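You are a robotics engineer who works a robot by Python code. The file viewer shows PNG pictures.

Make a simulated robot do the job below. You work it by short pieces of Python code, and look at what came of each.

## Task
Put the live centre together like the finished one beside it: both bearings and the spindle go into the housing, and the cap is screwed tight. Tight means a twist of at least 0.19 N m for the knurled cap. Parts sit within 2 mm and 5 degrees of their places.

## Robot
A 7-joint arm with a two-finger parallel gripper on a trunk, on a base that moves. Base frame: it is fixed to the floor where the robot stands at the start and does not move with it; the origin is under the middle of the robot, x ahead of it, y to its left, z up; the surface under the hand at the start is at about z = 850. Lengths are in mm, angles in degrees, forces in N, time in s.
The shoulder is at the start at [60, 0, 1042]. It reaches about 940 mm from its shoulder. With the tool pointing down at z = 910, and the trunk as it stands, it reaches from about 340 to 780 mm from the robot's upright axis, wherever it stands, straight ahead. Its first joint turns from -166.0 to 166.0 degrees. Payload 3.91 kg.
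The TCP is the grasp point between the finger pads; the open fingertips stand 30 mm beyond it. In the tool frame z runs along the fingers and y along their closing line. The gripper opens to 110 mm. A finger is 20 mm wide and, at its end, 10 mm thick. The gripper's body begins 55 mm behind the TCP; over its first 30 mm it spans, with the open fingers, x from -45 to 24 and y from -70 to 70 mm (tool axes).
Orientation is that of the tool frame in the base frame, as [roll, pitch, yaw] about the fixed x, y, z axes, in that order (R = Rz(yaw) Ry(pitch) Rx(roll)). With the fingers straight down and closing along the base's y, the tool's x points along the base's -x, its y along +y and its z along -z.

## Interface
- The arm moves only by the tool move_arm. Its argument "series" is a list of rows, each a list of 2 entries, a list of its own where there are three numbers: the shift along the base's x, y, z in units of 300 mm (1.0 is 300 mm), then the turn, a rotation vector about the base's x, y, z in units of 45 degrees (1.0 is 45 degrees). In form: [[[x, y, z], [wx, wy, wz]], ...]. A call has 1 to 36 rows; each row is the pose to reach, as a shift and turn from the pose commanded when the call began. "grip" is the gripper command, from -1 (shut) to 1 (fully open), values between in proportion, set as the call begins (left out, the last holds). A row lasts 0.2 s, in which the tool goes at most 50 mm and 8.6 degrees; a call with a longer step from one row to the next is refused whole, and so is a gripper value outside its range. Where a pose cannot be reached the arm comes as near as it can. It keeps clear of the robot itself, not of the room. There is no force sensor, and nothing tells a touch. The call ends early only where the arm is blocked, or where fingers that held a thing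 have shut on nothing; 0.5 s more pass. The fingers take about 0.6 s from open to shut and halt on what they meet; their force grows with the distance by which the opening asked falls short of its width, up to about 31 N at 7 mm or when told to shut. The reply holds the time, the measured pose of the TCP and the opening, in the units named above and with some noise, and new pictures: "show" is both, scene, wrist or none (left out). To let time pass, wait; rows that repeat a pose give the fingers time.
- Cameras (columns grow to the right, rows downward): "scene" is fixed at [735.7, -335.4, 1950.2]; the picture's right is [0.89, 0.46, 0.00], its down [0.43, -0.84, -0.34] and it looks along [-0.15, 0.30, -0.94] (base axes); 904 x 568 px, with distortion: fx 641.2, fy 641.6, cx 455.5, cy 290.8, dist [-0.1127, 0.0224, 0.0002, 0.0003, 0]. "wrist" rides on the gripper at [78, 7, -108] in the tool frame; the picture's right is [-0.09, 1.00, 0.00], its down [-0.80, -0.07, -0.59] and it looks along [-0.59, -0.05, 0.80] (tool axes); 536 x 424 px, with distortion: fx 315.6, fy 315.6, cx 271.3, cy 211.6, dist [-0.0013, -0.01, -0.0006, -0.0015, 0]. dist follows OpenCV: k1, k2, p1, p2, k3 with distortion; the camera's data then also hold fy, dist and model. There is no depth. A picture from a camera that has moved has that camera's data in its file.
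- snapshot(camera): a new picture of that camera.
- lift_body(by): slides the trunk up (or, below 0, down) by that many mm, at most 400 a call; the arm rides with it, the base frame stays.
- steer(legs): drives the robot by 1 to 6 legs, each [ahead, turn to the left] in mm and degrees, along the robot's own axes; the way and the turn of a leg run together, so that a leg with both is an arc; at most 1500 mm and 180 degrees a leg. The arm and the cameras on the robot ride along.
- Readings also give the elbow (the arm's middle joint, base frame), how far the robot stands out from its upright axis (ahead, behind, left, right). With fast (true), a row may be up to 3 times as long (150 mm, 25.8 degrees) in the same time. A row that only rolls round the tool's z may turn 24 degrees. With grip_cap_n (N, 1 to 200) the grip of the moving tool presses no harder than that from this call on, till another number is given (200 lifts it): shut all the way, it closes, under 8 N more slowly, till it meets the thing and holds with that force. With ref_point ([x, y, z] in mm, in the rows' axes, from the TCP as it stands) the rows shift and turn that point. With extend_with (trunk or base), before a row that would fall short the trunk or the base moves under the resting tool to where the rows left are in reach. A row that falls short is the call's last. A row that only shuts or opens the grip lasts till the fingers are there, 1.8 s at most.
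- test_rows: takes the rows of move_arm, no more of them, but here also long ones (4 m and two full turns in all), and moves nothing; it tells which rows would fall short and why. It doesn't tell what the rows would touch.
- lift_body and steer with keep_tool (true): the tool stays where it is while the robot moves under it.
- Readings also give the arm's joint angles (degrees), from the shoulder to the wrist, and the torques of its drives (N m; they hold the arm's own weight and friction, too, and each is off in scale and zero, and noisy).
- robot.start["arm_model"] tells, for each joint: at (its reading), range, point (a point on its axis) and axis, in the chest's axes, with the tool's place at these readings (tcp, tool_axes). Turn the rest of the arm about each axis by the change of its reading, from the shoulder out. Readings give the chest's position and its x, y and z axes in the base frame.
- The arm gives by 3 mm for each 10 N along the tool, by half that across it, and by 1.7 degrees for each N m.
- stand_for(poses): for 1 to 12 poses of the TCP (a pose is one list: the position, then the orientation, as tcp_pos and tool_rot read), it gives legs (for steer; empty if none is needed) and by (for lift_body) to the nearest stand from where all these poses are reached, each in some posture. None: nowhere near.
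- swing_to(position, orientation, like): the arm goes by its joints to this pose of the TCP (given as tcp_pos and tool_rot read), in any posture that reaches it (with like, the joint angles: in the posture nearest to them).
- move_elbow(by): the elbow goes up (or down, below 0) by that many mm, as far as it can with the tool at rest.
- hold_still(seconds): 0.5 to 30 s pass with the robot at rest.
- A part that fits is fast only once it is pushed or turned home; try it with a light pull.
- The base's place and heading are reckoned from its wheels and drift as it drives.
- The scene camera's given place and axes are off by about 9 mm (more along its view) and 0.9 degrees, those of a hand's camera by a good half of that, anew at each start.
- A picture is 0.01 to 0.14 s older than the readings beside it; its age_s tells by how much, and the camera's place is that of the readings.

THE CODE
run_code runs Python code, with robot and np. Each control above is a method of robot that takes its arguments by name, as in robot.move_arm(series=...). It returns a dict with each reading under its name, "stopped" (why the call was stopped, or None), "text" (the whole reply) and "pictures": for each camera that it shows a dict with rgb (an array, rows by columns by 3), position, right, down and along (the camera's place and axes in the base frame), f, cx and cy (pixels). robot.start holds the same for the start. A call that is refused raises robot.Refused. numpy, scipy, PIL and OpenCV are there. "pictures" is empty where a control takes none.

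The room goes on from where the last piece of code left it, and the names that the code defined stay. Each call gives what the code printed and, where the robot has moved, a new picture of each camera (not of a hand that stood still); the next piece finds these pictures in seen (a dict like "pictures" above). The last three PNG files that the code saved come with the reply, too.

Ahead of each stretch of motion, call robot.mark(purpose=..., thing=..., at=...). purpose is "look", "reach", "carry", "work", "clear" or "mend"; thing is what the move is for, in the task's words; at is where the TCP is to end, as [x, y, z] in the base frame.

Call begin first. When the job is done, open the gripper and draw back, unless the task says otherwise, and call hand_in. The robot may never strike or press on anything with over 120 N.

Request:
begin()

```text
The code runs in /workdir/runs/start0.
t: 0.0
tcp_pos: [329.3, -226.0, 1147.1]
tool_rot: [180.0, -0.1, -180.0]
gripper_width: 109.8
joint angles: [0.6, -5.9, -36.5, 112.6, -3.7, 72.2, -35.9]
joint torques: [0.49, -5.72, 0.69, -7.66, 0.08, 0.07, 0.07]
elbow: [51.1, -21.4, 1420.0]
trunk travel left (down, up): [-487.0, 123.0]
robot x, y, heading: [2.9, -0.1, -0.0]
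stands out: [383.0, 250.0, 258.0, 296.0]
chest position: [0.5, 1.4, 1041.7]
chest axes: [[1.0, 0.0, 0.0], [0.0, 1.0, 0.0], [0.0, 0.0, 1.0]]
at 0 s; pictures: scene, wrist
```

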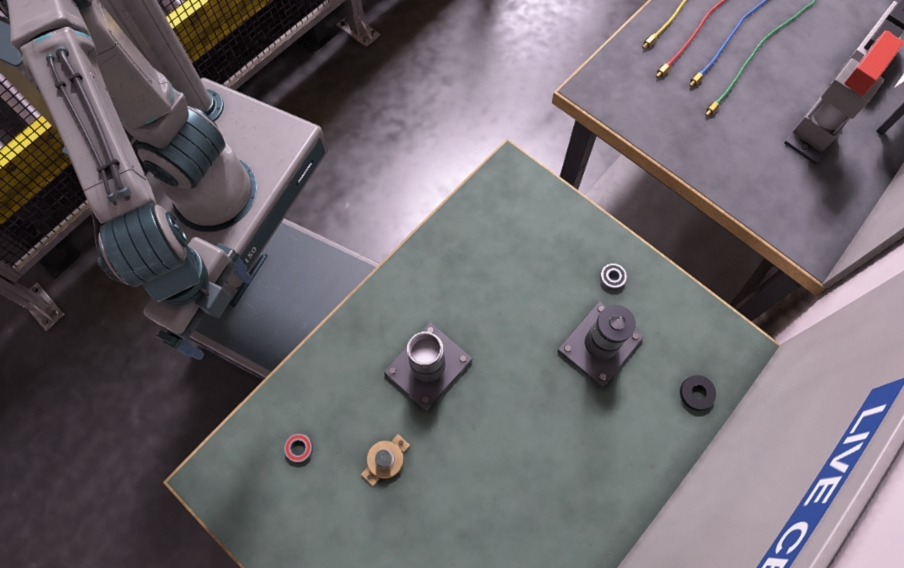

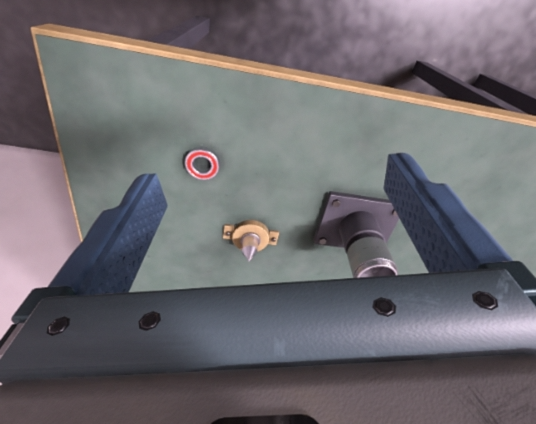

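```python
import cv2
from PIL import Image
S=robot.start
print(S.keys())
for k,v in S['pictures'].items():
    print(k,{a:(b if a!='rgb' else b.shape) for a,b in v.items()})
print(S['arm_model'])
def crop(p,x0,y0,x1,y1,s,name):
    im=p['rgb'] if isinstance(p,dict) else p
    c=cv2.resize(np.ascontiguousarray(im[y0:y1,x0:x1]),None,fx=s,fy=s,interpolation=cv2.INTER_CUBIC)
    Image.fromarray(c).save(name)
sc=S['pictures']['scene']; w0=S['pictures']['wrist']
crop(sc,270,310,490,500,5,'a.png')
crop(sc,540,250,740,430,5,'b.png')
crop(w0,160,130,420,300,4,'c.png')
```

```text
dict_keys(['stopped', 'text', 't', 'tcp_pos', 'tool_rot', 'gripper_width', 'joint angles', 'joint torques', 'elbow', 'trunk travel left (down, up)', 'robot x, y, heading', 'stands out', 'chest position', 'chest axes', 'pictures', 'arm_model'])
scene {'position': array([ 735.7, -335.4, 1950.2]), 'right': array([0.8893, 0.4572, 0.    ]), 'down': array([ 0.4306, -0.8375, -0.3364]), 'along': array([-0.1538,  0.2992, -0.9417]), 'f': 641.2, 'cx': 455.5, 'cy': 290.8, 'fy': 641.6, 'dist': array([-0.1127,  0.0224,  0.0002,  0.0003,  0.    ]), 'model': 'radial', 'age_s': 0.068, 'rgb': (568, 904, 3)}
wrist {'position': array([ 251. , -218.3, 1256.1]), 'right': array([ 8.730e-02,  9.962e-01, -2.000e-04]), 'down': array([ 0.8011, -0.0702,  0.5944]), 'along': array([ 0.5922, -0.052 , -0.8042]), 'f': 315.6, 'cx': 271.3, 'cy': 211.6, 'fy': 315.6, 'dist': array([-0.0013, -0.01  , -0.0006, -0.0015,  0.    ]), 'model': 'radial', 'age_s': 0.047, 'rgb': (424, 536, 3)}
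{'at': [0.64, -5.88, -36.5, 112.6, -3.67, 72.18, -35.87], 'range': [[-164.0, 164.0], [-84.0, 118.0], [-147.0, 147.0], [2.0, 147.0], [-164.0, 164.0], [-115.0, 115.0], [-172.0, 172.0]], 'point': [[60.0, 0.0, -159.9], [60.0, 0.0, 0.1], [48.3, 0.1, 113.5], [51.0, -22.4, 381.2], [145.4, -93.6, 382.8], [329.0, -226.4, 309.9], [329.0, -226.4, 239.9]], 'axis': [[0.0, 0.0, -1.0], [0.0111, 0.9999, 0.0], [-0.1025, 0.0011, 0.9947], [0.6006, 0.7972, 0.061], [0.7714, -0.5578, -0.3062], [0.5859, 0.8104, 0.0], [-0.0001, 0.0, -1.0]], 'slides': [False, False, False, False, False, False, False], 'tcp': [328.9, -226.4, 104.9], 'tool_axes': [[-1.0, 0.0, 0.0001], [0.0, 1.0, 0.0], [-0.0001, 0.0, -1.0]]}
at 0 s; pictures: a.png, b.png, c.png
```

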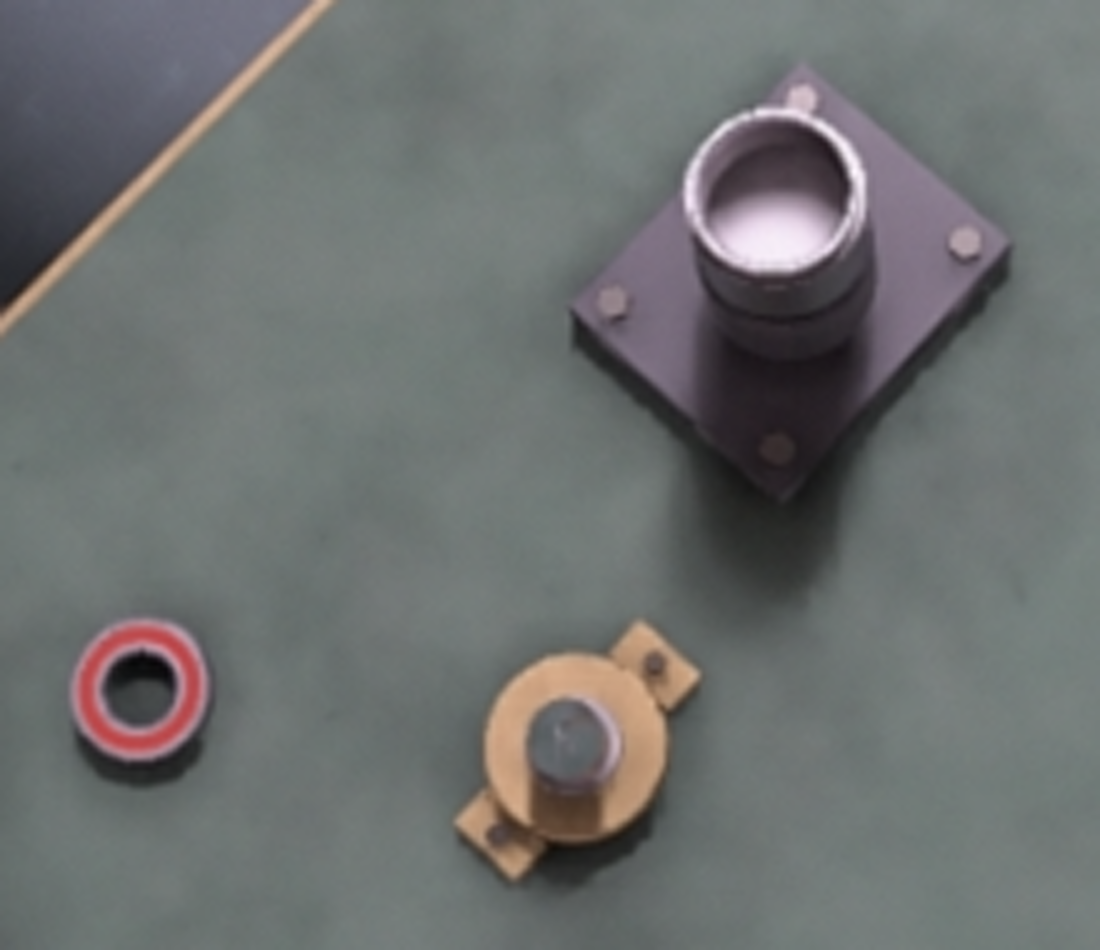

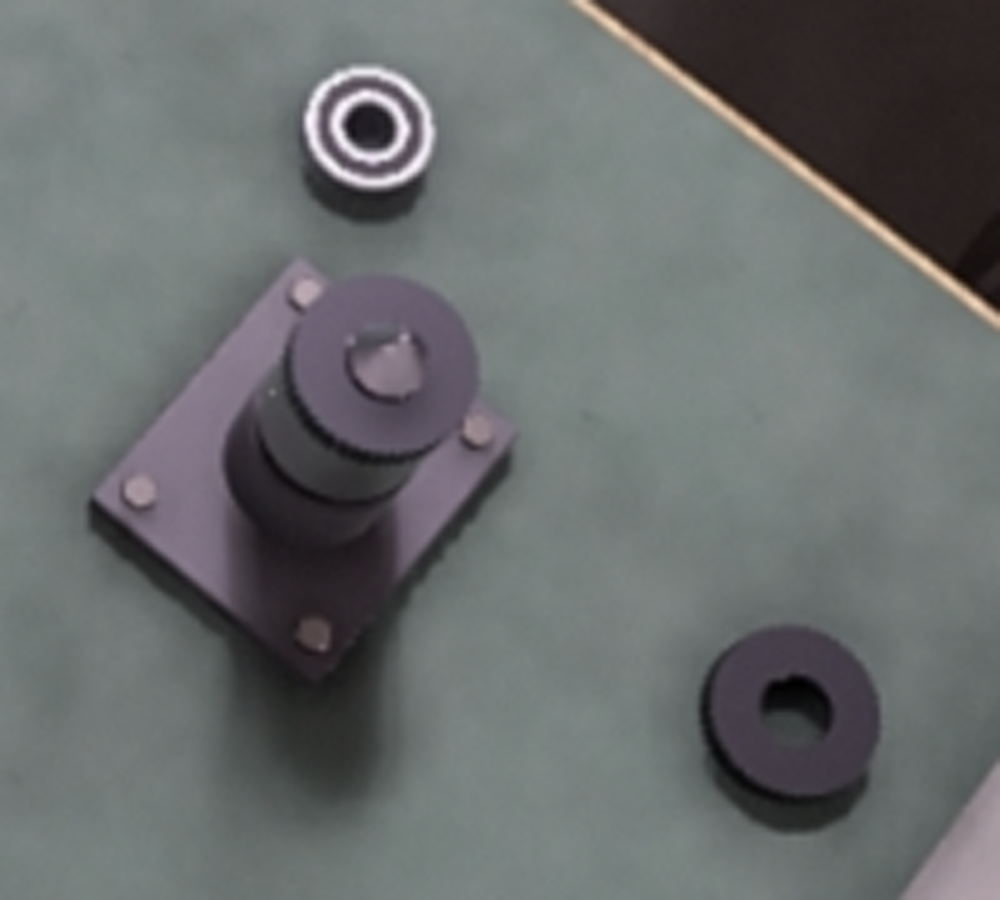

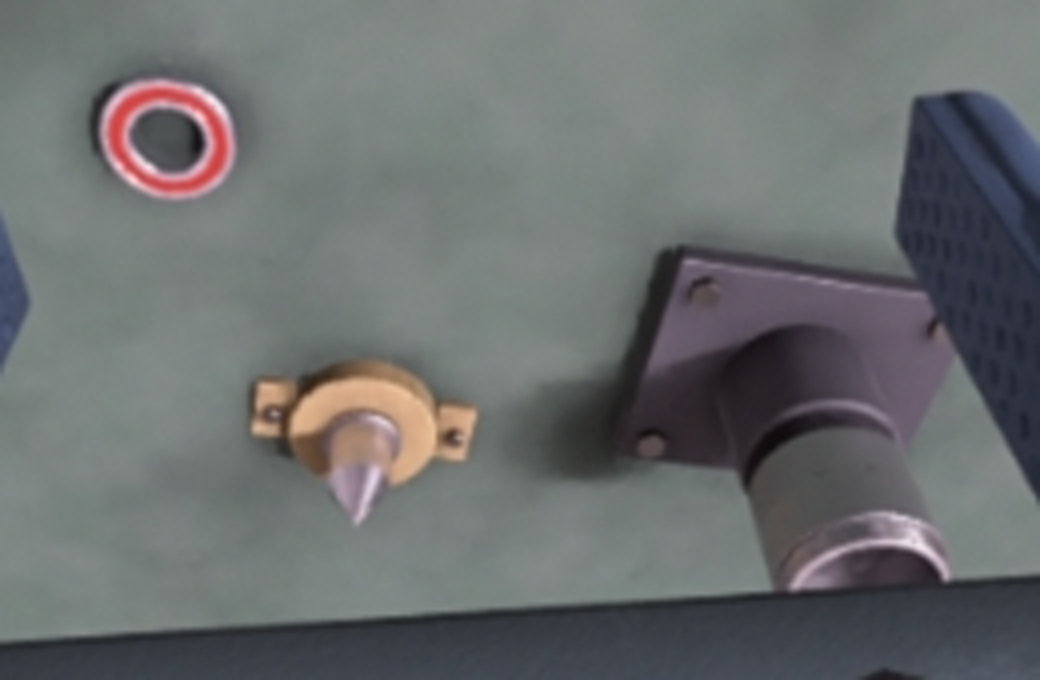

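```python
from scipy.spatial.transform import Rotation as Rot
from scipy.optimize import least_squares
def Kd(p): return np.array([[p['f'],0,p['cx']],[0,p['fy'],p['cy']],[0,0,1.]]),np.array(p['dist'],float)
def Rc(p): return np.array([p['right'],p['down'],p['along']],float)
def ray(p,u,v):
    K,d=Kd(p)
    x=cv2.undistortPoints(np.array([[[u,v]]],float),K,d)[0,0]
    r=Rc(p).T@np.array([x[0],x[1],1.]); return r/np.linalg.norm(r)
def atz(p,u,v,z):
    r=ray(p,u,v); o=np.array(p['position'],float); return o+r*(z-o[2])/r[2]
def proj(p,X):
    K,d=Kd(p); X=np.atleast_2d(np.array(X,float))
    Xc=(X-p['position'])@Rc(p).T
    return cv2.projectPoints(Xc.reshape(-1,1,3),np.zeros(3),np.zeros(3),K,d)[0][:,0]
def tri(obs):
    A=np.zeros((3,3));b=np.zeros(3)
    for p,u,v in obs:
        r=ray(p,u,v);M=np.eye(3)-np.outer(r,r);A+=M;b+=M@p['position']
    X=np.linalg.solve(A,b)
    return X,[np.round(proj(p,X)[0]-[u,v],1) for p,u,v in obs]
np.set_printoptions(precision=2,suppress=True)
def A(x,y): return (270+(x+.5)/5-.5,310+(y+.5)/5-.5)
def B(x,y): return (540+(x+.5)/5-.5,250+(y+.5)/5-.5)
def C(x,y): return (160+(x+.5)/4-.5,130+(y+.5)/4-.5)
print('red',tri([(sc,*A(140,689)),(w0,*C(167,139))]))
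print('tip',tri([(sc,*A(562,738)),(w0,*C(357,525))]))
print('bolt1',tri([(sc,*A(612,302)),(w0,*C(706,293))]))
print('bolt2',tri([(sc,*A(776,447)),(w0,*C(651,444))]))
print('hb1',tri([(sc,*A(499,834)),(w0,*C(272,415))]))
print('hb2',tri([(sc,*A(655,663)),(w0,*C(453,437))]))
print('corner',tri([(sc,164.5,483.5),(w0,32,32)]))
print('steel',atz(sc,*B(370,128),862),'cap',atz(sc,*B(795,711),866),'red',atz(sc,*A(140,689),860))
for z in (920,940,960): print(z,'hous',atz(sc,*A(776,192),z),'fin',atz(sc,*B(385,365),z))
print('plate',atz(sc,*A(789,272),862),atz(sc,*B(309,462),862))
def avg(cam,n=6):
    ps=[robot.snapshot(camera=cam)['pictures'][cam] for i in range(n)]
    p=dict(ps[-1]); p['rgb']=np.clip(np.mean([q['rgb'].astype(float) for q in ps],0)+.5,0,255).astype(np.uint8)
    for k in ('position','right','down','along'): p[k]=np.mean([q[k] for q in ps],0)
    return p
r=robot.snapshot(camera='wrist'); print(r['text'])
```

```text
red (array([ 451.87, -347.91,  853.72]), [array([ 5.6, -4.7]), array([-8.5, -1.4])])
tip (array([ 592.84, -295.53,  911.78]), [array([ 5.1, -6.4]), array([-8.3, -0.6])])
bolt1 (array([ 527.27, -157.9 ,  869.23]), [array([ 3.1, -6.5]), array([-8.4,  0.1])])
bolt2 (array([ 601.5 , -176.82,  868.26]), [array([ 3.2, -6.2]), array([-7.2, -0.2])])
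hb1 (array([ 582.24, -332.23,  855.24]), [array([ 5. , -5.4]), array([-7.2, -0.7])])
hb2 (array([ 600.01, -258.39,  856.85]), [array([ 4.2, -6. ]), array([-7.2, -0.4])])
corner (array([ 270.84, -518.89,  821.57]), [array([ 5.3, -1.1]), array([-8.5, -4.5])])
steel [801.46 169.62 862.  ] cap [1017.53   36.47  866.  ] red [ 449.24 -358.99  860.  ]
920 hous [ 568.19 -120.68  920.  ] fin [835.37  65.61 920.  ]
940 hous [ 571.45 -124.85  940.  ] fin [833.44  57.83 940.  ]
960 hous [ 574.7  -129.01  960.  ] fin [831.5   50.04 960.  ]
plate [ 576.23 -131.76  862.  ] [830.53  42.76 862.  ]
taken
at 0 s; pictures: none, as the robot has not moved
```

```python
sc=avg('scene',8); w0=avg('wrist',8)
crop(sc,0,0,452,420,2.5,'a.png')
crop(sc,370,315,490,420,9,'b.png')
crop(w0,0,0,536,424,2,'c.png')
for uv in [(164.5,483.5),(507,141),(778,345),(618,567),(240,567)]: print(uv,atz(sc,*uv,850))
for z in (200,300,400):
  print(z,[atz(sc,*uv,z) for uv in [(284,219),(378,264),(192,332),(270,372)]])
for z in (700,800,900):
  print(z,[atz(sc,*uv,z) for uv in [(321,128),(204,78),(145,312),(180,332)]])
P=lambda x,y,z,yaw=180:[x,y,z,180,0,yaw]
print(robot.stand_for(poses=[P(801,170,885)]))
print(robot.stand_for(poses=[P(1017,36,885)]))
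print(robot.stand_for(poses=[P(1017,36,885),P(801,170,885),P(575,-130,950),P(575,-130,1100)]))
print(robot.stand_for(poses=[P(1017,36,885),P(801,170,885),P(575,-130,950),P(575,-130,1100),P(450,-355,880),P(590,-295,900)]))
```

```text
(164.5, 483.5) [ 275.38 -520.28  850.  ]
(507, 141) [502.12 344.51 850.  ]
(778, 345) [1125.74  189.43  850.  ]
(618, 567) [1006.67 -287.45  850.  ]
(240, 567) [ 462.15 -570.19  850.  ]
200 [array([-121.66,  188.22,  200.  ]), array([208.31, 190.79, 200.  ]), array([-169.6 , -239.77,  200.  ]), array([  97.74, -231.97,  200.  ])]
300 [array([-72.67, 158.3 , 300.  ]), array([238.44, 160.72, 300.  ]), array([-117.88, -245.23,  300.  ]), array([ 134.19, -237.88,  300.  ])]
400 [array([-23.69, 128.38, 400.  ]), array([268.57, 130.66, 400.  ]), array([ -66.15, -250.69,  400.  ]), array([ 170.64, -243.79,  400.  ])]
700 [array([ 72.95, 274.58, 700.  ]), array([-263.8 ,  270.66,  700.  ]), array([ -27.5 , -278.68,  700.  ]), array([  66.16, -279.02,  700.  ])]
800 [array([125.96, 225.79, 800.  ]), array([-183.86,  222.18,  800.  ]), array([  33.55, -283.22,  800.  ]), array([ 119.71, -283.53,  800.  ])]
900 [array([178.98, 177.  , 900.  ]), array([-103.91,  173.71,  900.  ]), array([  94.59, -287.76,  900.  ]), array([ 173.27, -288.04,  900.  ])]
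{'stopped': None, 'text': 'legs: [[0.0, 45.0], [212.1, 0.0], [0.0, -45.0]]\nby: 0.0', 'legs': [[0.0, 45.0], [212.1, 0.0], [0.0, -45.0]], 'by': 0.0, 'pictures': {}}
{'stopped': None, 'text': 'legs: [[0.0, 11.3], [382.4, 0.0], [0.0, -26.3]]\nby: 100.0', 'legs': [[0.0, 11.3], [382.4, 0.0], [0.0, -26.3]], 'by': 100.0, 'pictures': {}}
{'stopped': None, 'text': 'legs: [[0.0, -11.3], [382.4, 0.0], [0.0, 11.3]]\nby: -200.0', 'legs': [[0.0, -11.3], [382.4, 0.0], [0.0, 11.3]], 'by': -200.0, 'pictures': {}}
{'stopped': None, 'text': 'legs: [[0.0, -11.3], [382.4, 0.0], [0.0, 11.3]]\nby: -200.0', 'legs': [[0.0, -11.3], [382.4, 0.0], [0.0, 11.3]], 'by': -200.0, 'pictures': {}}
at 0 s; pictures: scene, wrist, a.png, b.png, c.png
```

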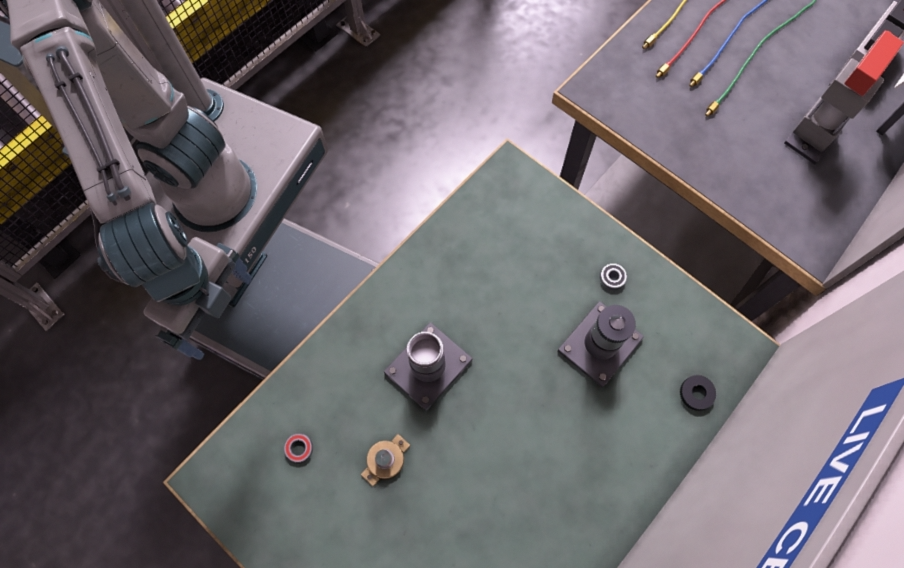

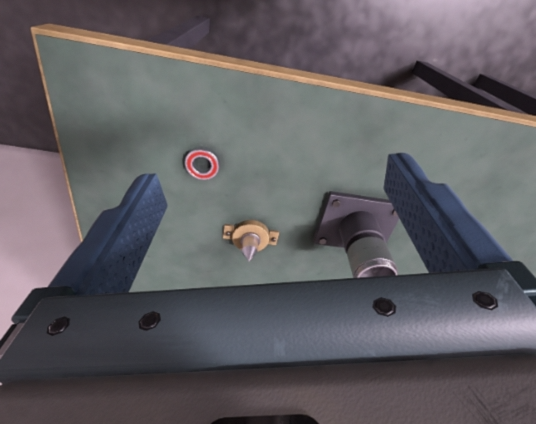

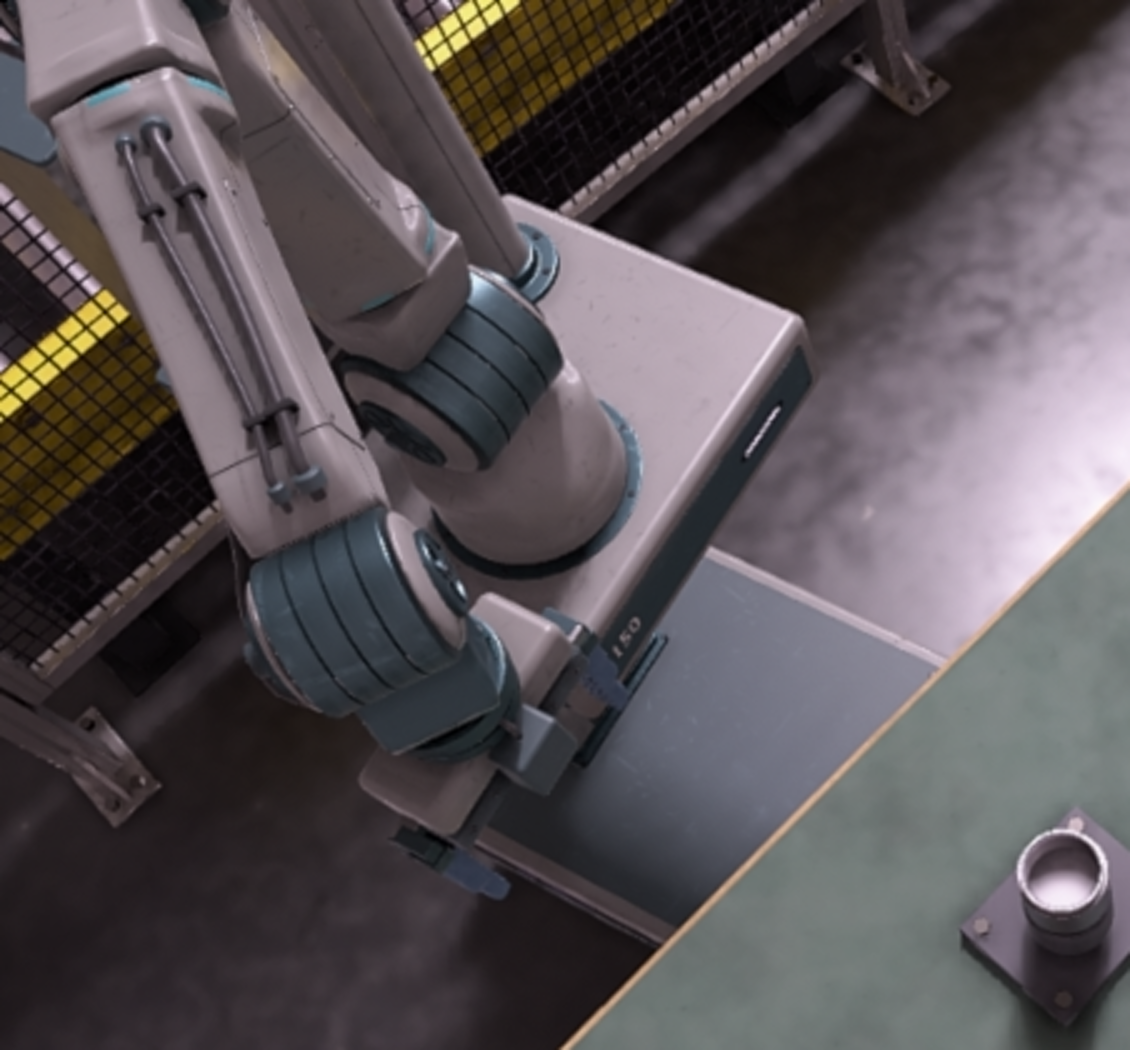

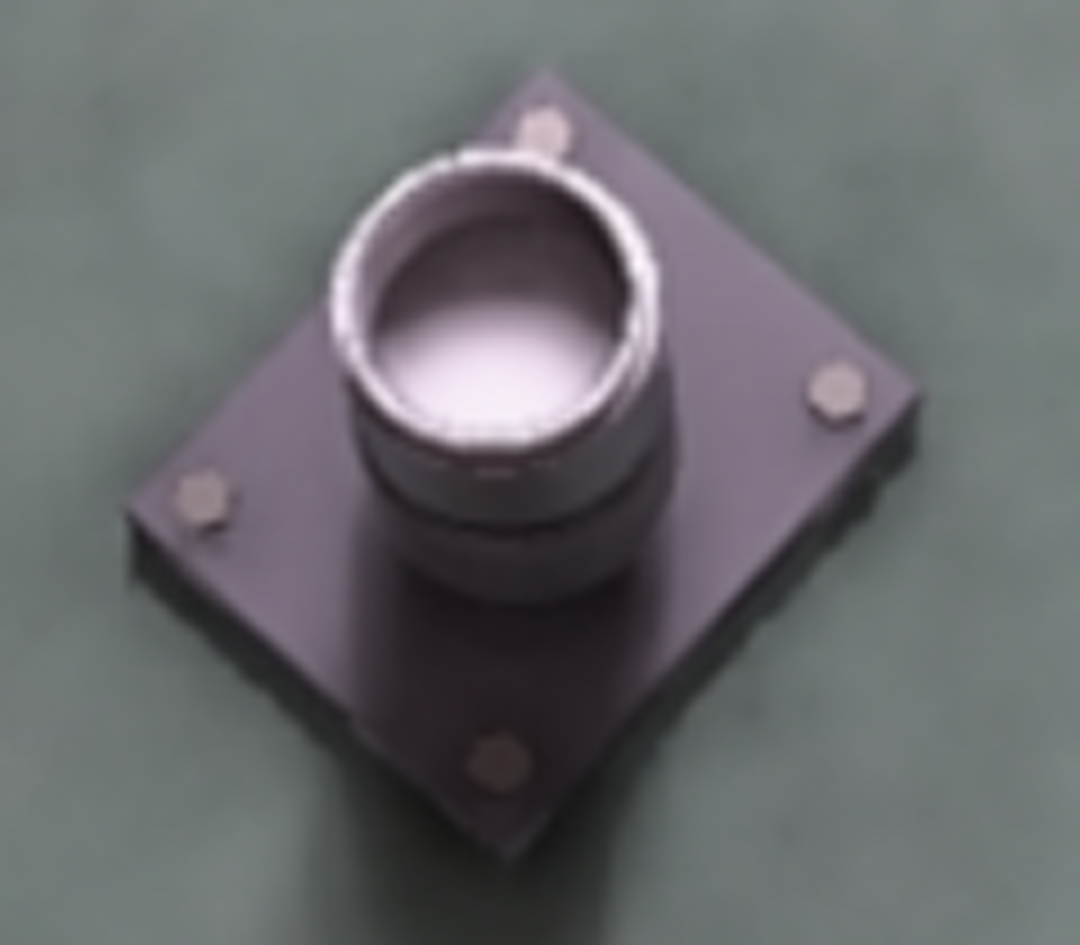

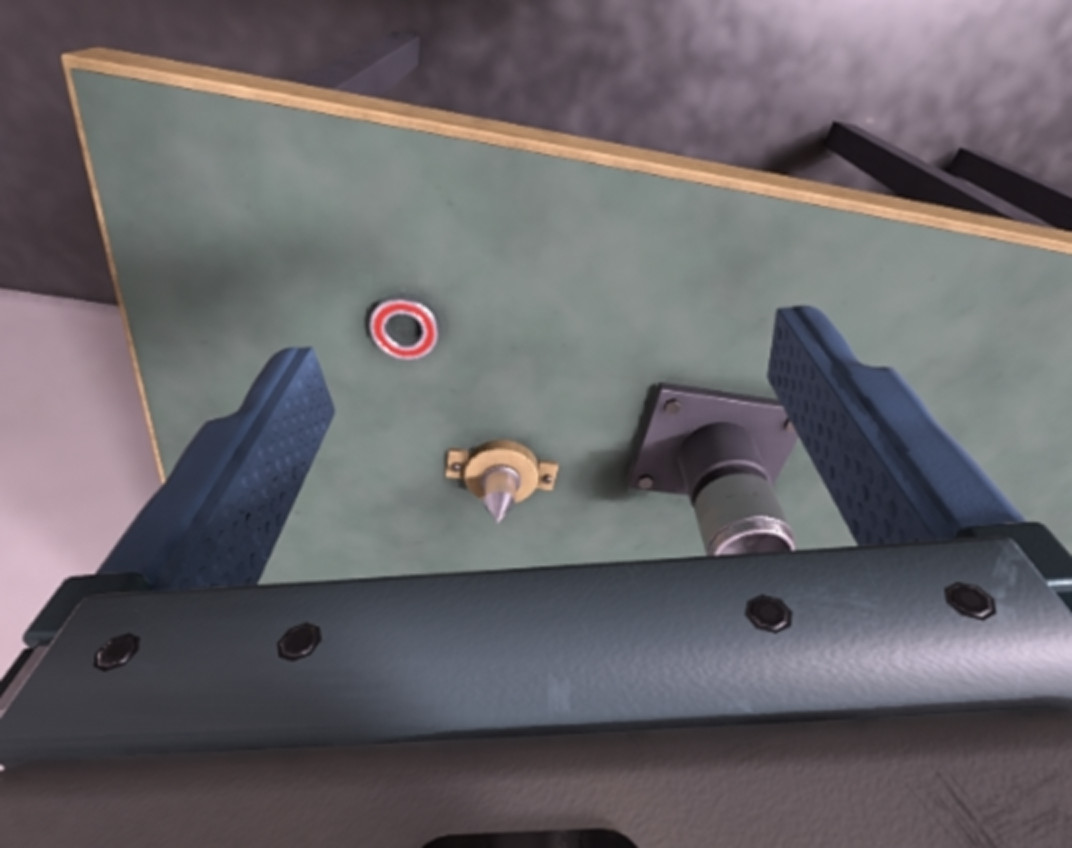

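```python
print(r.keys())
for i in range(4):
    q=robot.snapshot(camera='wrist')['pictures']['wrist']; print(q['position'],q['along']*100,q['right']*100)
for uv in [(209,19),(209,32),(196,19),(417,62),(413,72),(480,75),(476,84)]: print(uv,atz(w0,*uv,0))
print('edge',[atz(w0,*uv,850) for uv in [(35,35),(268,77),(535,127),(79,240)]])
def Rm(rot): return Rot.from_euler('xyz',rot,degrees=True).as_matrix()
R0=Rm(S['tool_rot']);p0=np.array(S['tcp_pos'])
print('cam in tool',R0.T@(w0['position']-p0)); print(np.round(Rc(w0)@R0,4).tolist())
pts=np.array([[x,y,30] for x in(-10,10) for y in(-65,-55,55,65)])
W=pts@R0.T+p0
def show(p,x0,y0,x1,y1,s,name,marks=(),gamma=1.0,rad=2):
    im=p['rgb']
    c=cv2.resize(np.ascontiguousarray(im[y0:y1,x0:x1]),None,fx=s,fy=s,interpolation=cv2.INTER_CUBIC)
    c=(255*(c/255.)**gamma).astype(np.uint8)
    cols=[(0,255,0),(255,255,0),(0,255,255),(255,0,255),(255,128,0),(255,0,0)]
    for i,m in enumerate(marks):
        for u,v in np.atleast_2d(m):
            cv2.circle(c,(int(round((u-x0+.5)*s-.5)),int(round((v-y0+.5)*s-.5))),rad,cols[i%6],-1)
    Image.fromarray(c).save(name)
show(w0,100,130,450,260,4,'a.png',[proj(w0,W)],0.7)
show(sc,120,200,300,380,6,'b.png',[proj(sc,W)],0.6)
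th=np.linspace(0,2*np.pi,60,endpoint=False)
def circ(c,r,th=th): return np.c_[c[0]+r*np.cos(th),c[1]+r*np.sin(th),np.full(len(th),c[2])]
show(sc,100,50,400,400,3.4,'c.png',[proj(sc,circ([60,0,882],75)),proj(sc,[[60,0,882],[60,0,1042]]),proj(sc,[[150,y,882] for y in range(-250,251,25)])],0.6)
```

```text
dict_keys(['stopped', 'text', 'taken', 'pictures'])
[ 251.  -218.3 1256.1] [ 59.22  -5.2  -80.42] [ 8.73 99.62 -0.02]
[ 251.  -218.3 1256.1] [ 59.22  -5.2  -80.42] [ 8.73 99.62 -0.02]
[ 251.  -218.3 1256.1] [ 59.22  -5.2  -80.42] [ 8.73 99.62 -0.02]
[ 251.  -218.3 1256.1] [ 59.22  -5.2  -80.42] [ 8.73 99.62 -0.02]
(209, 19) [ 343.43 -439.31    0.  ]
(209, 32) [ 381.9  -447.27    0.  ]
(196, 19) [ 339.54 -483.5     0.  ]
(417, 62) [542.13 294.25   0.  ]
(413, 72) [576.08 285.54   0.  ]
(480, 75) [607.56 540.85  -0.  ]
(476, 84) [639.84 535.11  -0.  ]
edge [array([ 278.12, -489.99,  850.  ]), array([ 346.89, -230.67,  850.  ]), array([440.19, 121.94, 850.  ]), array([ 581.82, -578.11,  850.  ])]
cam in tool [  78.49    7.7  -108.86]
[[-0.0873, 0.9962, 0.0], [-0.8001, -0.0702, -0.5958], [-0.5936, -0.052, 0.8032]]
at 0 s; pictures: a.png, b.png, c.png
```

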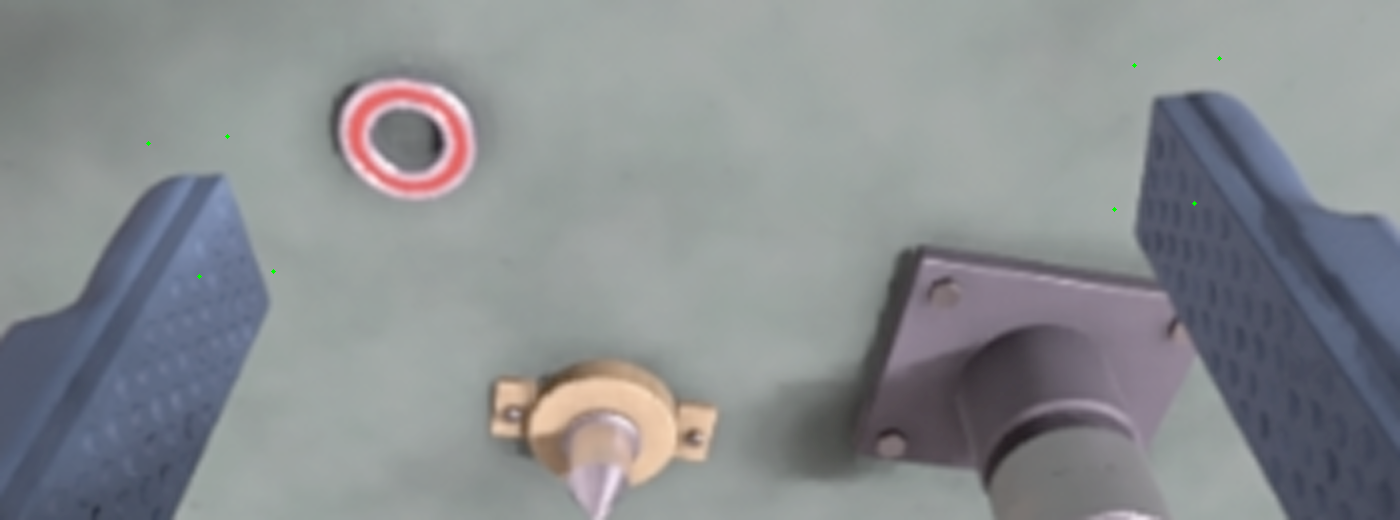

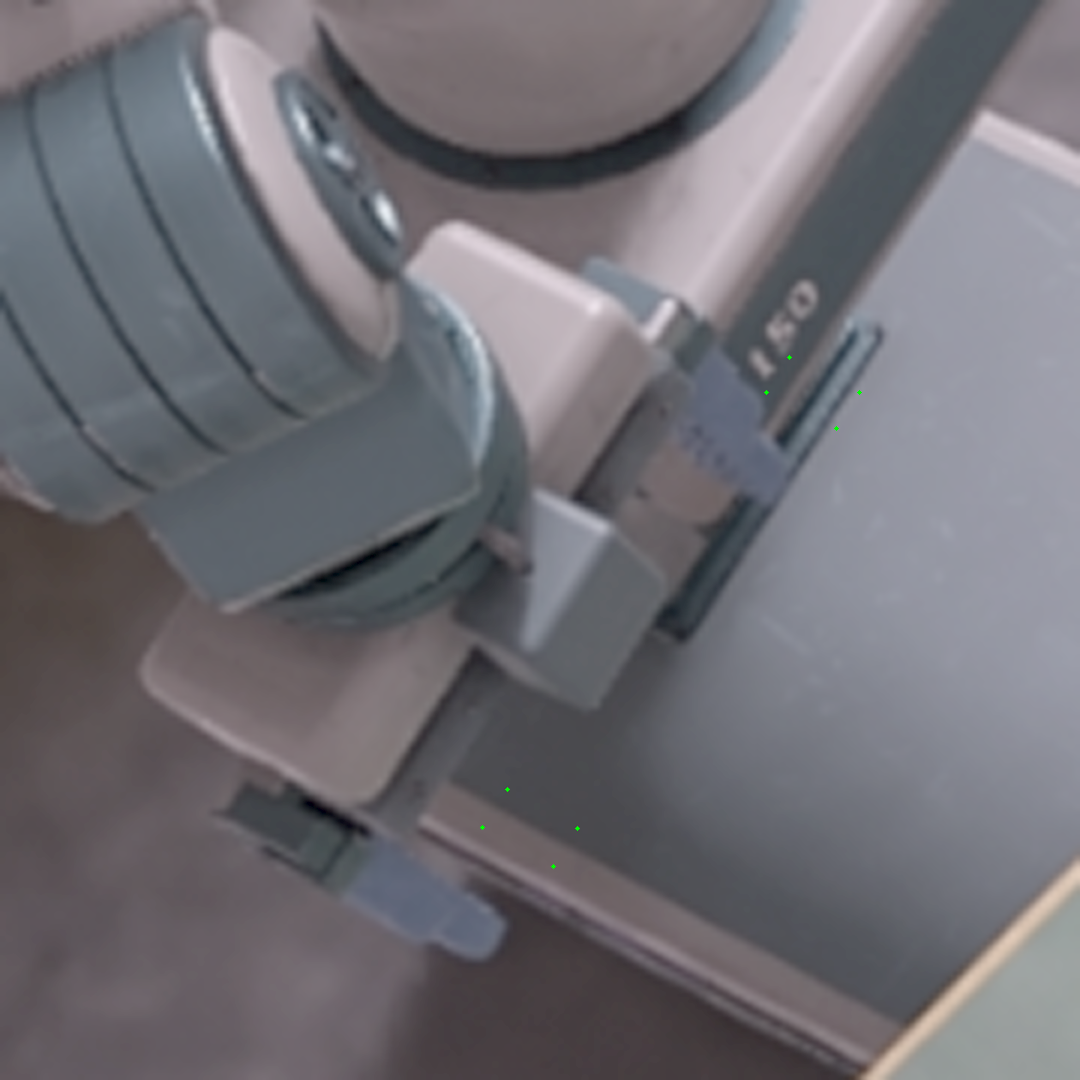

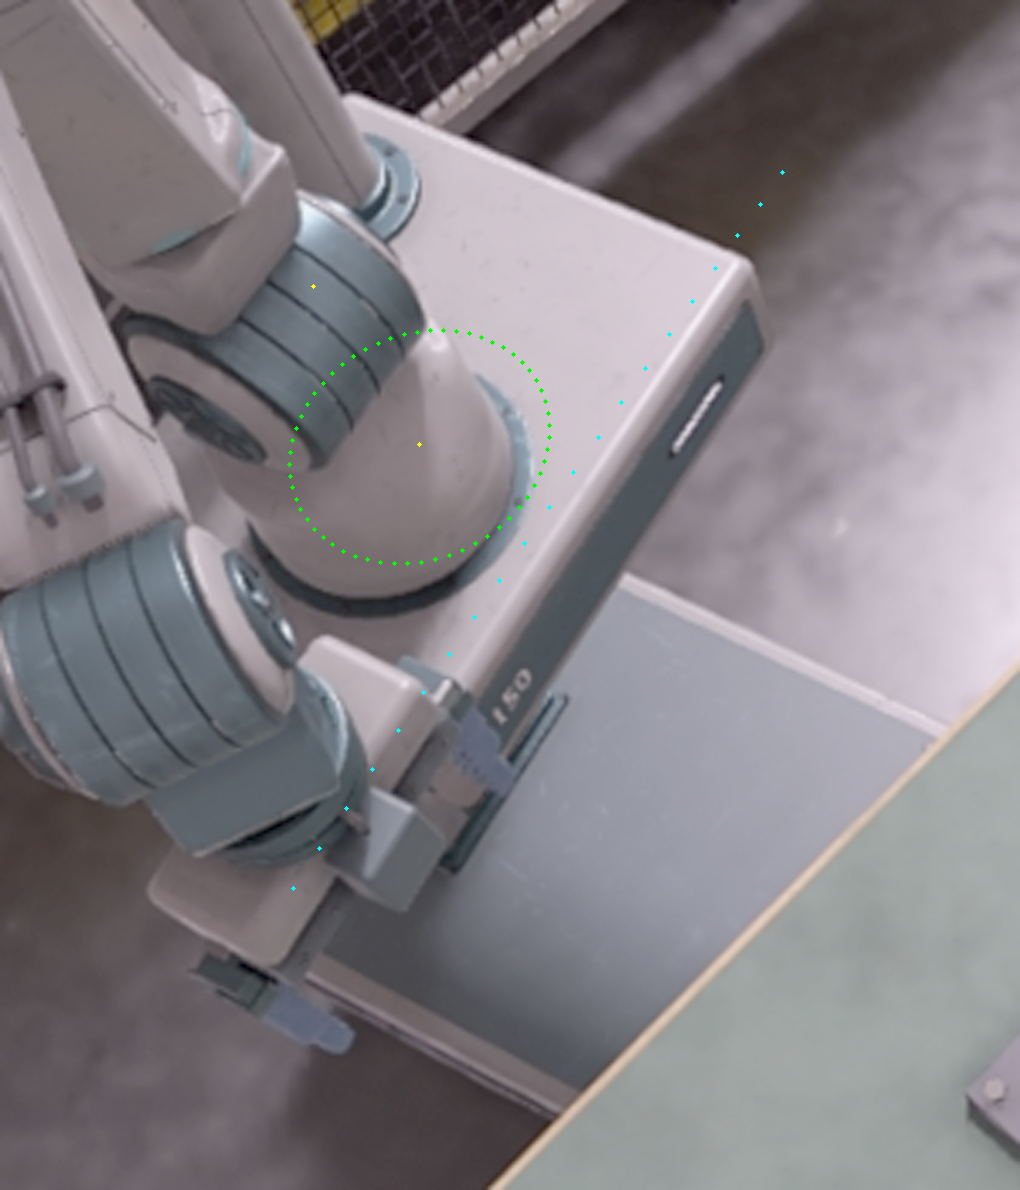

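```python
def corr(p,d):
    # d: rotvec(deg, cam frame), translation(mm, cam frame)
    q=dict(p); R=Rc(p); U,_,Vt=np.linalg.svd(R); R=U@Vt
    q['position']=np.array(p['position'],float)+R.T@np.array(d[3:6])
    Rn=(R.T@Rot.from_rotvec(np.radians(d[:3])).as_matrix()).T
    q['right'],q['down'],q['along']=Rn
    return q
def Z(x0,y0,s): return lambda x,y:(x0+(x+.5)/s-.5,y0+(y+.5)/s-.5)
fw=Z(100,130,4); fs=Z(120,200,6); f2=Z(0,0,2)
R0=Rm([180,0,180])
fingW=[([10,-55,30],fw(222,175)),([-10,-55,30],fw(270,303)),([10,55,30],fw(1156,98)),([-10,55,30],fw(1135,240))]
fingS=[([-10,-55,30],fs(507,925)),([-10,55,30],fs(768,502))]
com=[(A(140,689),C(167,139),862),(A(562,738),C(357,525),None),(A(612,302),C(706,293),None),(A(776,447),C(651,444),None),(A(499,834),C(272,415),None),(A(655,663),C(453,437),None),((164,483.5),f2(62,56),850)]
edgeS=[(164,483.5),(507,141)]
edgeW=[f2(62,56),f2(1071,244)]
def res(x):
    s=corr(sc,x[:6]);w=corr(w0,x[6:12]);o=[]
    o+=list(x[:3]/.6)+list(x[3:6]/[6,6,12])+list(x[6:9]/.35)+list(x[9:12]/[3,3,5])
    for X,uv in fingW:o+=list((proj(w,R0@X+p0)[0]-uv)/2)
    for X,uv in fingS:o+=list((proj(s,R0@X+p0)[0]-uv)/1.5)
    for a,b,z in com:
        X,_=tri([(s,*a),(w,*b)]);o+=list((proj(s,X)[0]-a)/.5)+list((proj(w,X)[0]-b)/.7)
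        if z:o.append((X[2]-z)/4)
    return np.array(o)
sol=least_squares(res,np.zeros(12),diff_step=None,loss='soft_l1');print(sol.x,sol.fun)
dS=sol.x[:6];dW=sol.x[6:]
s=corr(sc,dS);w=corr(w0,dW)
for a,b,z in com:print(tri([(s,*a),(w,*b)]))
print('steel',atz(s,*B(370,128),864),'cap',atz(s,*B(795,711),866),'red',atz(s,*A(140,689),862))
print('plate',atz(s,*A(789,272),866),atz(s,*B(309,462),866))
for z in (940,960,980): print(z,'hous',atz(s,*A(776,192),z),'fin',atz(s,*B(385,365),z))
for uv in [(164.5,483.5),(507,141),(778,345),(618,567),(240,567)]: print(uv,atz(s,*uv,850))
for uv in [(209,19),(209,32),(196,19),(417,62),(413,72),(480,75),(476,84)]: print(uv,atz(w,*uv,0))
for z in (100,200,300,400):
  print(z,[atz(s,*uv,z) for uv in [(284,219),(378,264),(190,337),(264,378),(266,255),(233,306)]])
f3=Z(100,50,3.4)
for z in (780,800,860,882):
  print(z,[atz(s,*uv,z) for uv in [f3(750,260),f3(348,94),f3(773,350),f3(624,575),f3(532,470),f3(375,616)]])
```

```text
[ 0.64  0.15  0.83  6.37 -5.06 19.88 -0.07  0.02  0.08 -1.09 -4.7   4.33] [ 1.06  0.25  1.38  1.06 -0.84  1.66 -0.2   0.06  0.21 -0.36 -1.57  0.87
  0.08 -0.67  0.03  0.28 -0.07 -0.29 -0.09  0.19  0.27 -0.35  0.32  0.6
 -0.31  0.26  0.34  0.06  0.31  0.71 -0.9  -0.84 -0.07 -0.05  0.1   0.1
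  0.   -0.17  0.34  0.28  0.01  0.05 -0.06 -0.06 -0.01  0.01 -0.02 -0.01
 -0.   -0.15  0.03  0.18  0.1  -0.82]
(array([ 446.42, -332.23,  863.22]), [array([-0.2,  0.1]), array([0.2, 0. ])])
(array([ 586.62, -283.43,  913.34]), [array([ 0.4, -0.5]), array([-0.6, -0. ])])
(array([ 525.45, -146.63,  866.18]), [array([-0. ,  0.1]), array([0.1, 0. ])])
(array([ 598.29, -166.23,  866.78]), [array([-0.1,  0.2]), array([0.2, 0. ])])
(array([ 574.88, -318.74,  860.05]), [array([ 0., -0.]), array([-0., -0.])])
(array([ 594.4 , -246.83,  858.71]), [array([ 0., -0.]), array([-0., -0.])])
(array([ 269.58, -489.41,  846.72]), [array([-0.1,  0. ]), array([0.1, 0.1])])
steel [800.57 184.24 864.  ] cap [1011.56   49.57  866.  ] red [ 446.2  -331.94  862.  ]
plate [ 574.61 -110.32  866.  ] [827.13  57.56 866.  ]
940 hous [ 570.08 -103.52  940.  ] fin [831.02  72.76 940.  ]
960 hous [ 573.43 -107.92  960.  ] fin [829.11  64.8  960.  ]
980 hous [ 576.77 -112.33  980.  ] fin [827.2   56.85 980.  ]
(164.5, 483.5) [ 271.86 -488.41  850.  ]
(507, 141) [506.6  364.75 850.  ]
(778, 345) [1120.55  199.27  850.  ]
(618, 567) [ 995.49 -269.42  850.  ]
(240, 567) [ 455.76 -539.93  850.  ]
(209, 19) [ 343.03 -438.11    0.  ]
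(209, 32) [ 381.31 -446.07    0.  ]
(196, 19) [ 339.12 -482.06    0.  ]
(417, 62) [541.59 291.98  -0.  ]
(413, 72) [575.4  283.29   0.  ]
(480, 75) [607.04 537.68  -0.  ]
(476, 84) [639.21 531.96   0.  ]
100 [array([-172.53,  258.91,  100.  ]), array([176.01, 255.8 , 100.  ]), array([-224.38, -207.64,  100.  ]), array([  47.76, -211.15,  100.  ]), array([-157.23,  126.08,  100.  ]), array([-158.64,  -64.03,  100.  ])]
200 [array([-122.96,  227.2 ,  200.  ]), array([206.57, 224.27, 200.  ]), array([-171.98, -213.9 ,  200.  ]), array([  85.31, -217.22,  200.  ]), array([-108.5 ,  101.62,  200.  ]), array([-109.83,  -78.11,  200.  ])]
300 [array([-73.4, 195.5, 300. ]), array([237.12, 192.73, 300.  ]), array([-119.59, -220.15,  300.  ]), array([ 122.86, -223.28,  300.  ]), array([-59.76,  77.16, 300.  ]), array([-61.02, -92.2 , 300.  ])]
400 [array([-23.83, 163.79, 400.  ]), array([267.68, 161.2 , 400.  ]), array([ -67.19, -226.41,  400.  ]), array([ 160.41, -229.34,  400.  ]), array([-11.03,  52.7 , 400.  ]), array([ -12.21, -106.29,  400.  ])]
780 [array([115.79, 267.54, 780.  ]), array([-200.71,  265.84,  780.  ]), array([163.47, 216.47, 780.  ]), array([162.72,  43.02, 780.  ]), array([ 73.03,  78.86, 780.  ]), array([ 40.71, -46.11, 780.  ])]
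800 [array([126.55, 257.31, 800.  ]), array([-184.46,  255.64,  800.  ]), array([173.4 , 207.13, 800.  ]), array([172.66,  36.69, 800.  ]), array([ 84.53,  71.9 , 800.  ]), array([ 52.77, -50.9 , 800.  ])]
860 [array([158.83, 226.62, 860.  ]), array([-135.72,  225.04,  860.  ]), array([203.2, 179.1, 860. ]), array([202.5 ,  17.68, 860.  ]), array([119.03,  51.03, 860.  ]), array([ 88.96, -65.27, 860.  ])]
882 [array([170.66, 215.37, 882.  ]), array([-117.84,  213.82,  882.  ]), array([214.12, 168.82, 882.  ]), array([213.44,  10.71, 882.  ]), array([131.68,  43.38, 882.  ]), array([102.22, -70.54, 882.  ])]
at 0 s; pictures: none, as the robot has not moved
```

```python
show(sc,0,0,420,380,2.8,'a.png',[proj(s,circ([0,0,0],360)),proj(s,circ([0,0,215],335))],0.5)
for uv in [(366,46),(379,35),(46,329),(63,313),(38,285)]: print(uv,atz(s,*uv,0))
for z in (100,150,200):print([atz(s,*uv,z) for uv in [(232,87),(335,8),(25,272),(88,215)]])
h=np.radians(-15);nn=np.array([np.cos(h),np.sin(h)]);tt=np.array([-np.sin(h),np.cos(h)])
print('edge n',[atz(w,*uv,850)[:2]@nn for uv in [f2(62,56),f2(536,151),f2(1071,244)]],[atz(s,*uv,850)[:2]@nn for uv in edgeS])
print('wall',[atz(s,*uv,850)[:2]@nn for uv in [(778,345),(618,567)]], 'cap',atz(s,*B(795,711),866)[:2]@nn)
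legs=[[0,44.5],[220,-59.5]]
x=np.zeros(2);a=0;mx=0
for L,T in legs:
    for i in range(100):
        a+=np.radians(T)/200;x=x+L/100*np.array([np.cos(a),np.sin(a)]);a+=np.radians(T)/200
        Rz=np.array([[np.cos(a),-np.sin(a)],[np.sin(a),np.cos(a)]])
        mx=max(mx,max((x+Rz@c)@nn for c in ([175,220],[175,-220])))
print(x,np.degrees(a),x@nn,x@tt,mx)
```

```text
(366, 46) [-336.67 1058.82    0.  ]
(379, 35) [-318.3  1128.06    0.  ]
(46, 329) [-738.26 -403.94    0.  ]
(63, 313) [-718.95 -332.06    0.  ]
(38, 285) [-866.04 -293.79   -0.  ]
[array([-626.04,  622.86,  100.  ]), array([-479.3 , 1097.69,  100.  ]), array([-854.97, -280.19,  100.  ]), array([-785.32,  -18.58,  100.  ])]
[array([-588.89,  597.08,  150.  ]), array([-446.15, 1058.96,  150.  ]), array([-811.58, -281.34,  150.  ]), array([-743.82,  -26.87,  150.  ])]
[array([-551.74,  571.31,  200.  ]), array([-413.  , 1020.23,  200.  ]), array([-768.18, -282.49,  200.  ]), array([-702.32,  -35.15,  200.  ])]
edge n [np.float64(386.2940208006864), np.float64(390.8133094898922), np.float64(385.5032461309746)] [np.float64(388.3699271602138), np.float64(394.9388558994627)]
wall [np.float64(1030.7888483381985), np.float64(1031.305381913261)] cap 964.2586986067772
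[203.32  53.53] -15.000000000000218 182.53690706699552 104.3284375707967 357.72435680287265
at 0 s; pictures: a.png
```

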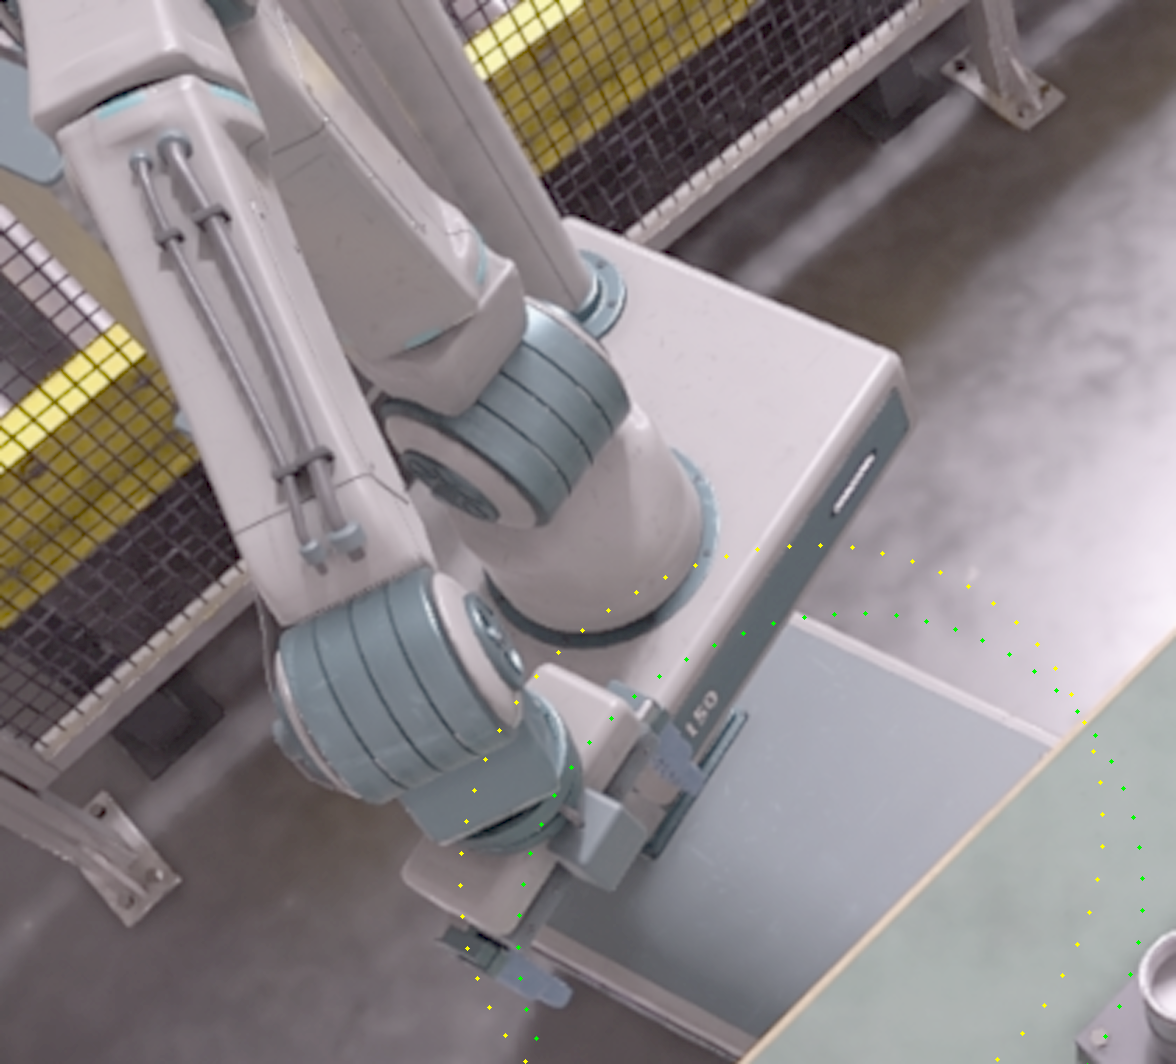

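```python
robot.mark(purpose='reach',thing='steel bearing (one stand for all parts)',at=[463,-250,1147])
r=robot.steer(legs=[[0,44.5],[218,-59.5]])
print(r['text'])
V={}
def rec(name,r,scene=True,n=6):
    V[name]={'r':r,'w':avg('wrist',n),'s':avg('scene',n) if scene else None}
    return V[name]
rec('v1',r)
print(V['v1']['w']['position'],V['v1']['s']['position'],V['v1']['s']['right'])
```

```text
t: 5.0
tcp_pos: [472.9, -232.4, 1147.1]
tool_rot: [179.9, 0.0, 167.3]
gripper_width: 109.8
joint angles: [0.7, -6.0, -36.5, 112.7, -3.7, 72.1, -35.8]
joint torques: [0.4, -6.13, 0.67, -7.32, 0.01, 0.03, 0.07]
elbow: [246.8, 25.6, 1423.6]
trunk travel left (down, up): [-487.0, 123.0]
robot x, y, heading: [199.1, 60.4, -12.4]
stands out: [382.0, 257.0, 258.0, 296.0]
chest position: [202.9, 59.5, 1042.3]
chest axes: [[0.9759, -0.2184, 0.0002], [0.2184, 0.9759, -0.0001], [-0.0002, 0.0001, 1.0]]
[ 398.4 -208.3 1255.2] [ 735.7 -335.4 1950.2] [0.89 0.46 0.  ]
at 5 s; pictures: scene, wrist
```

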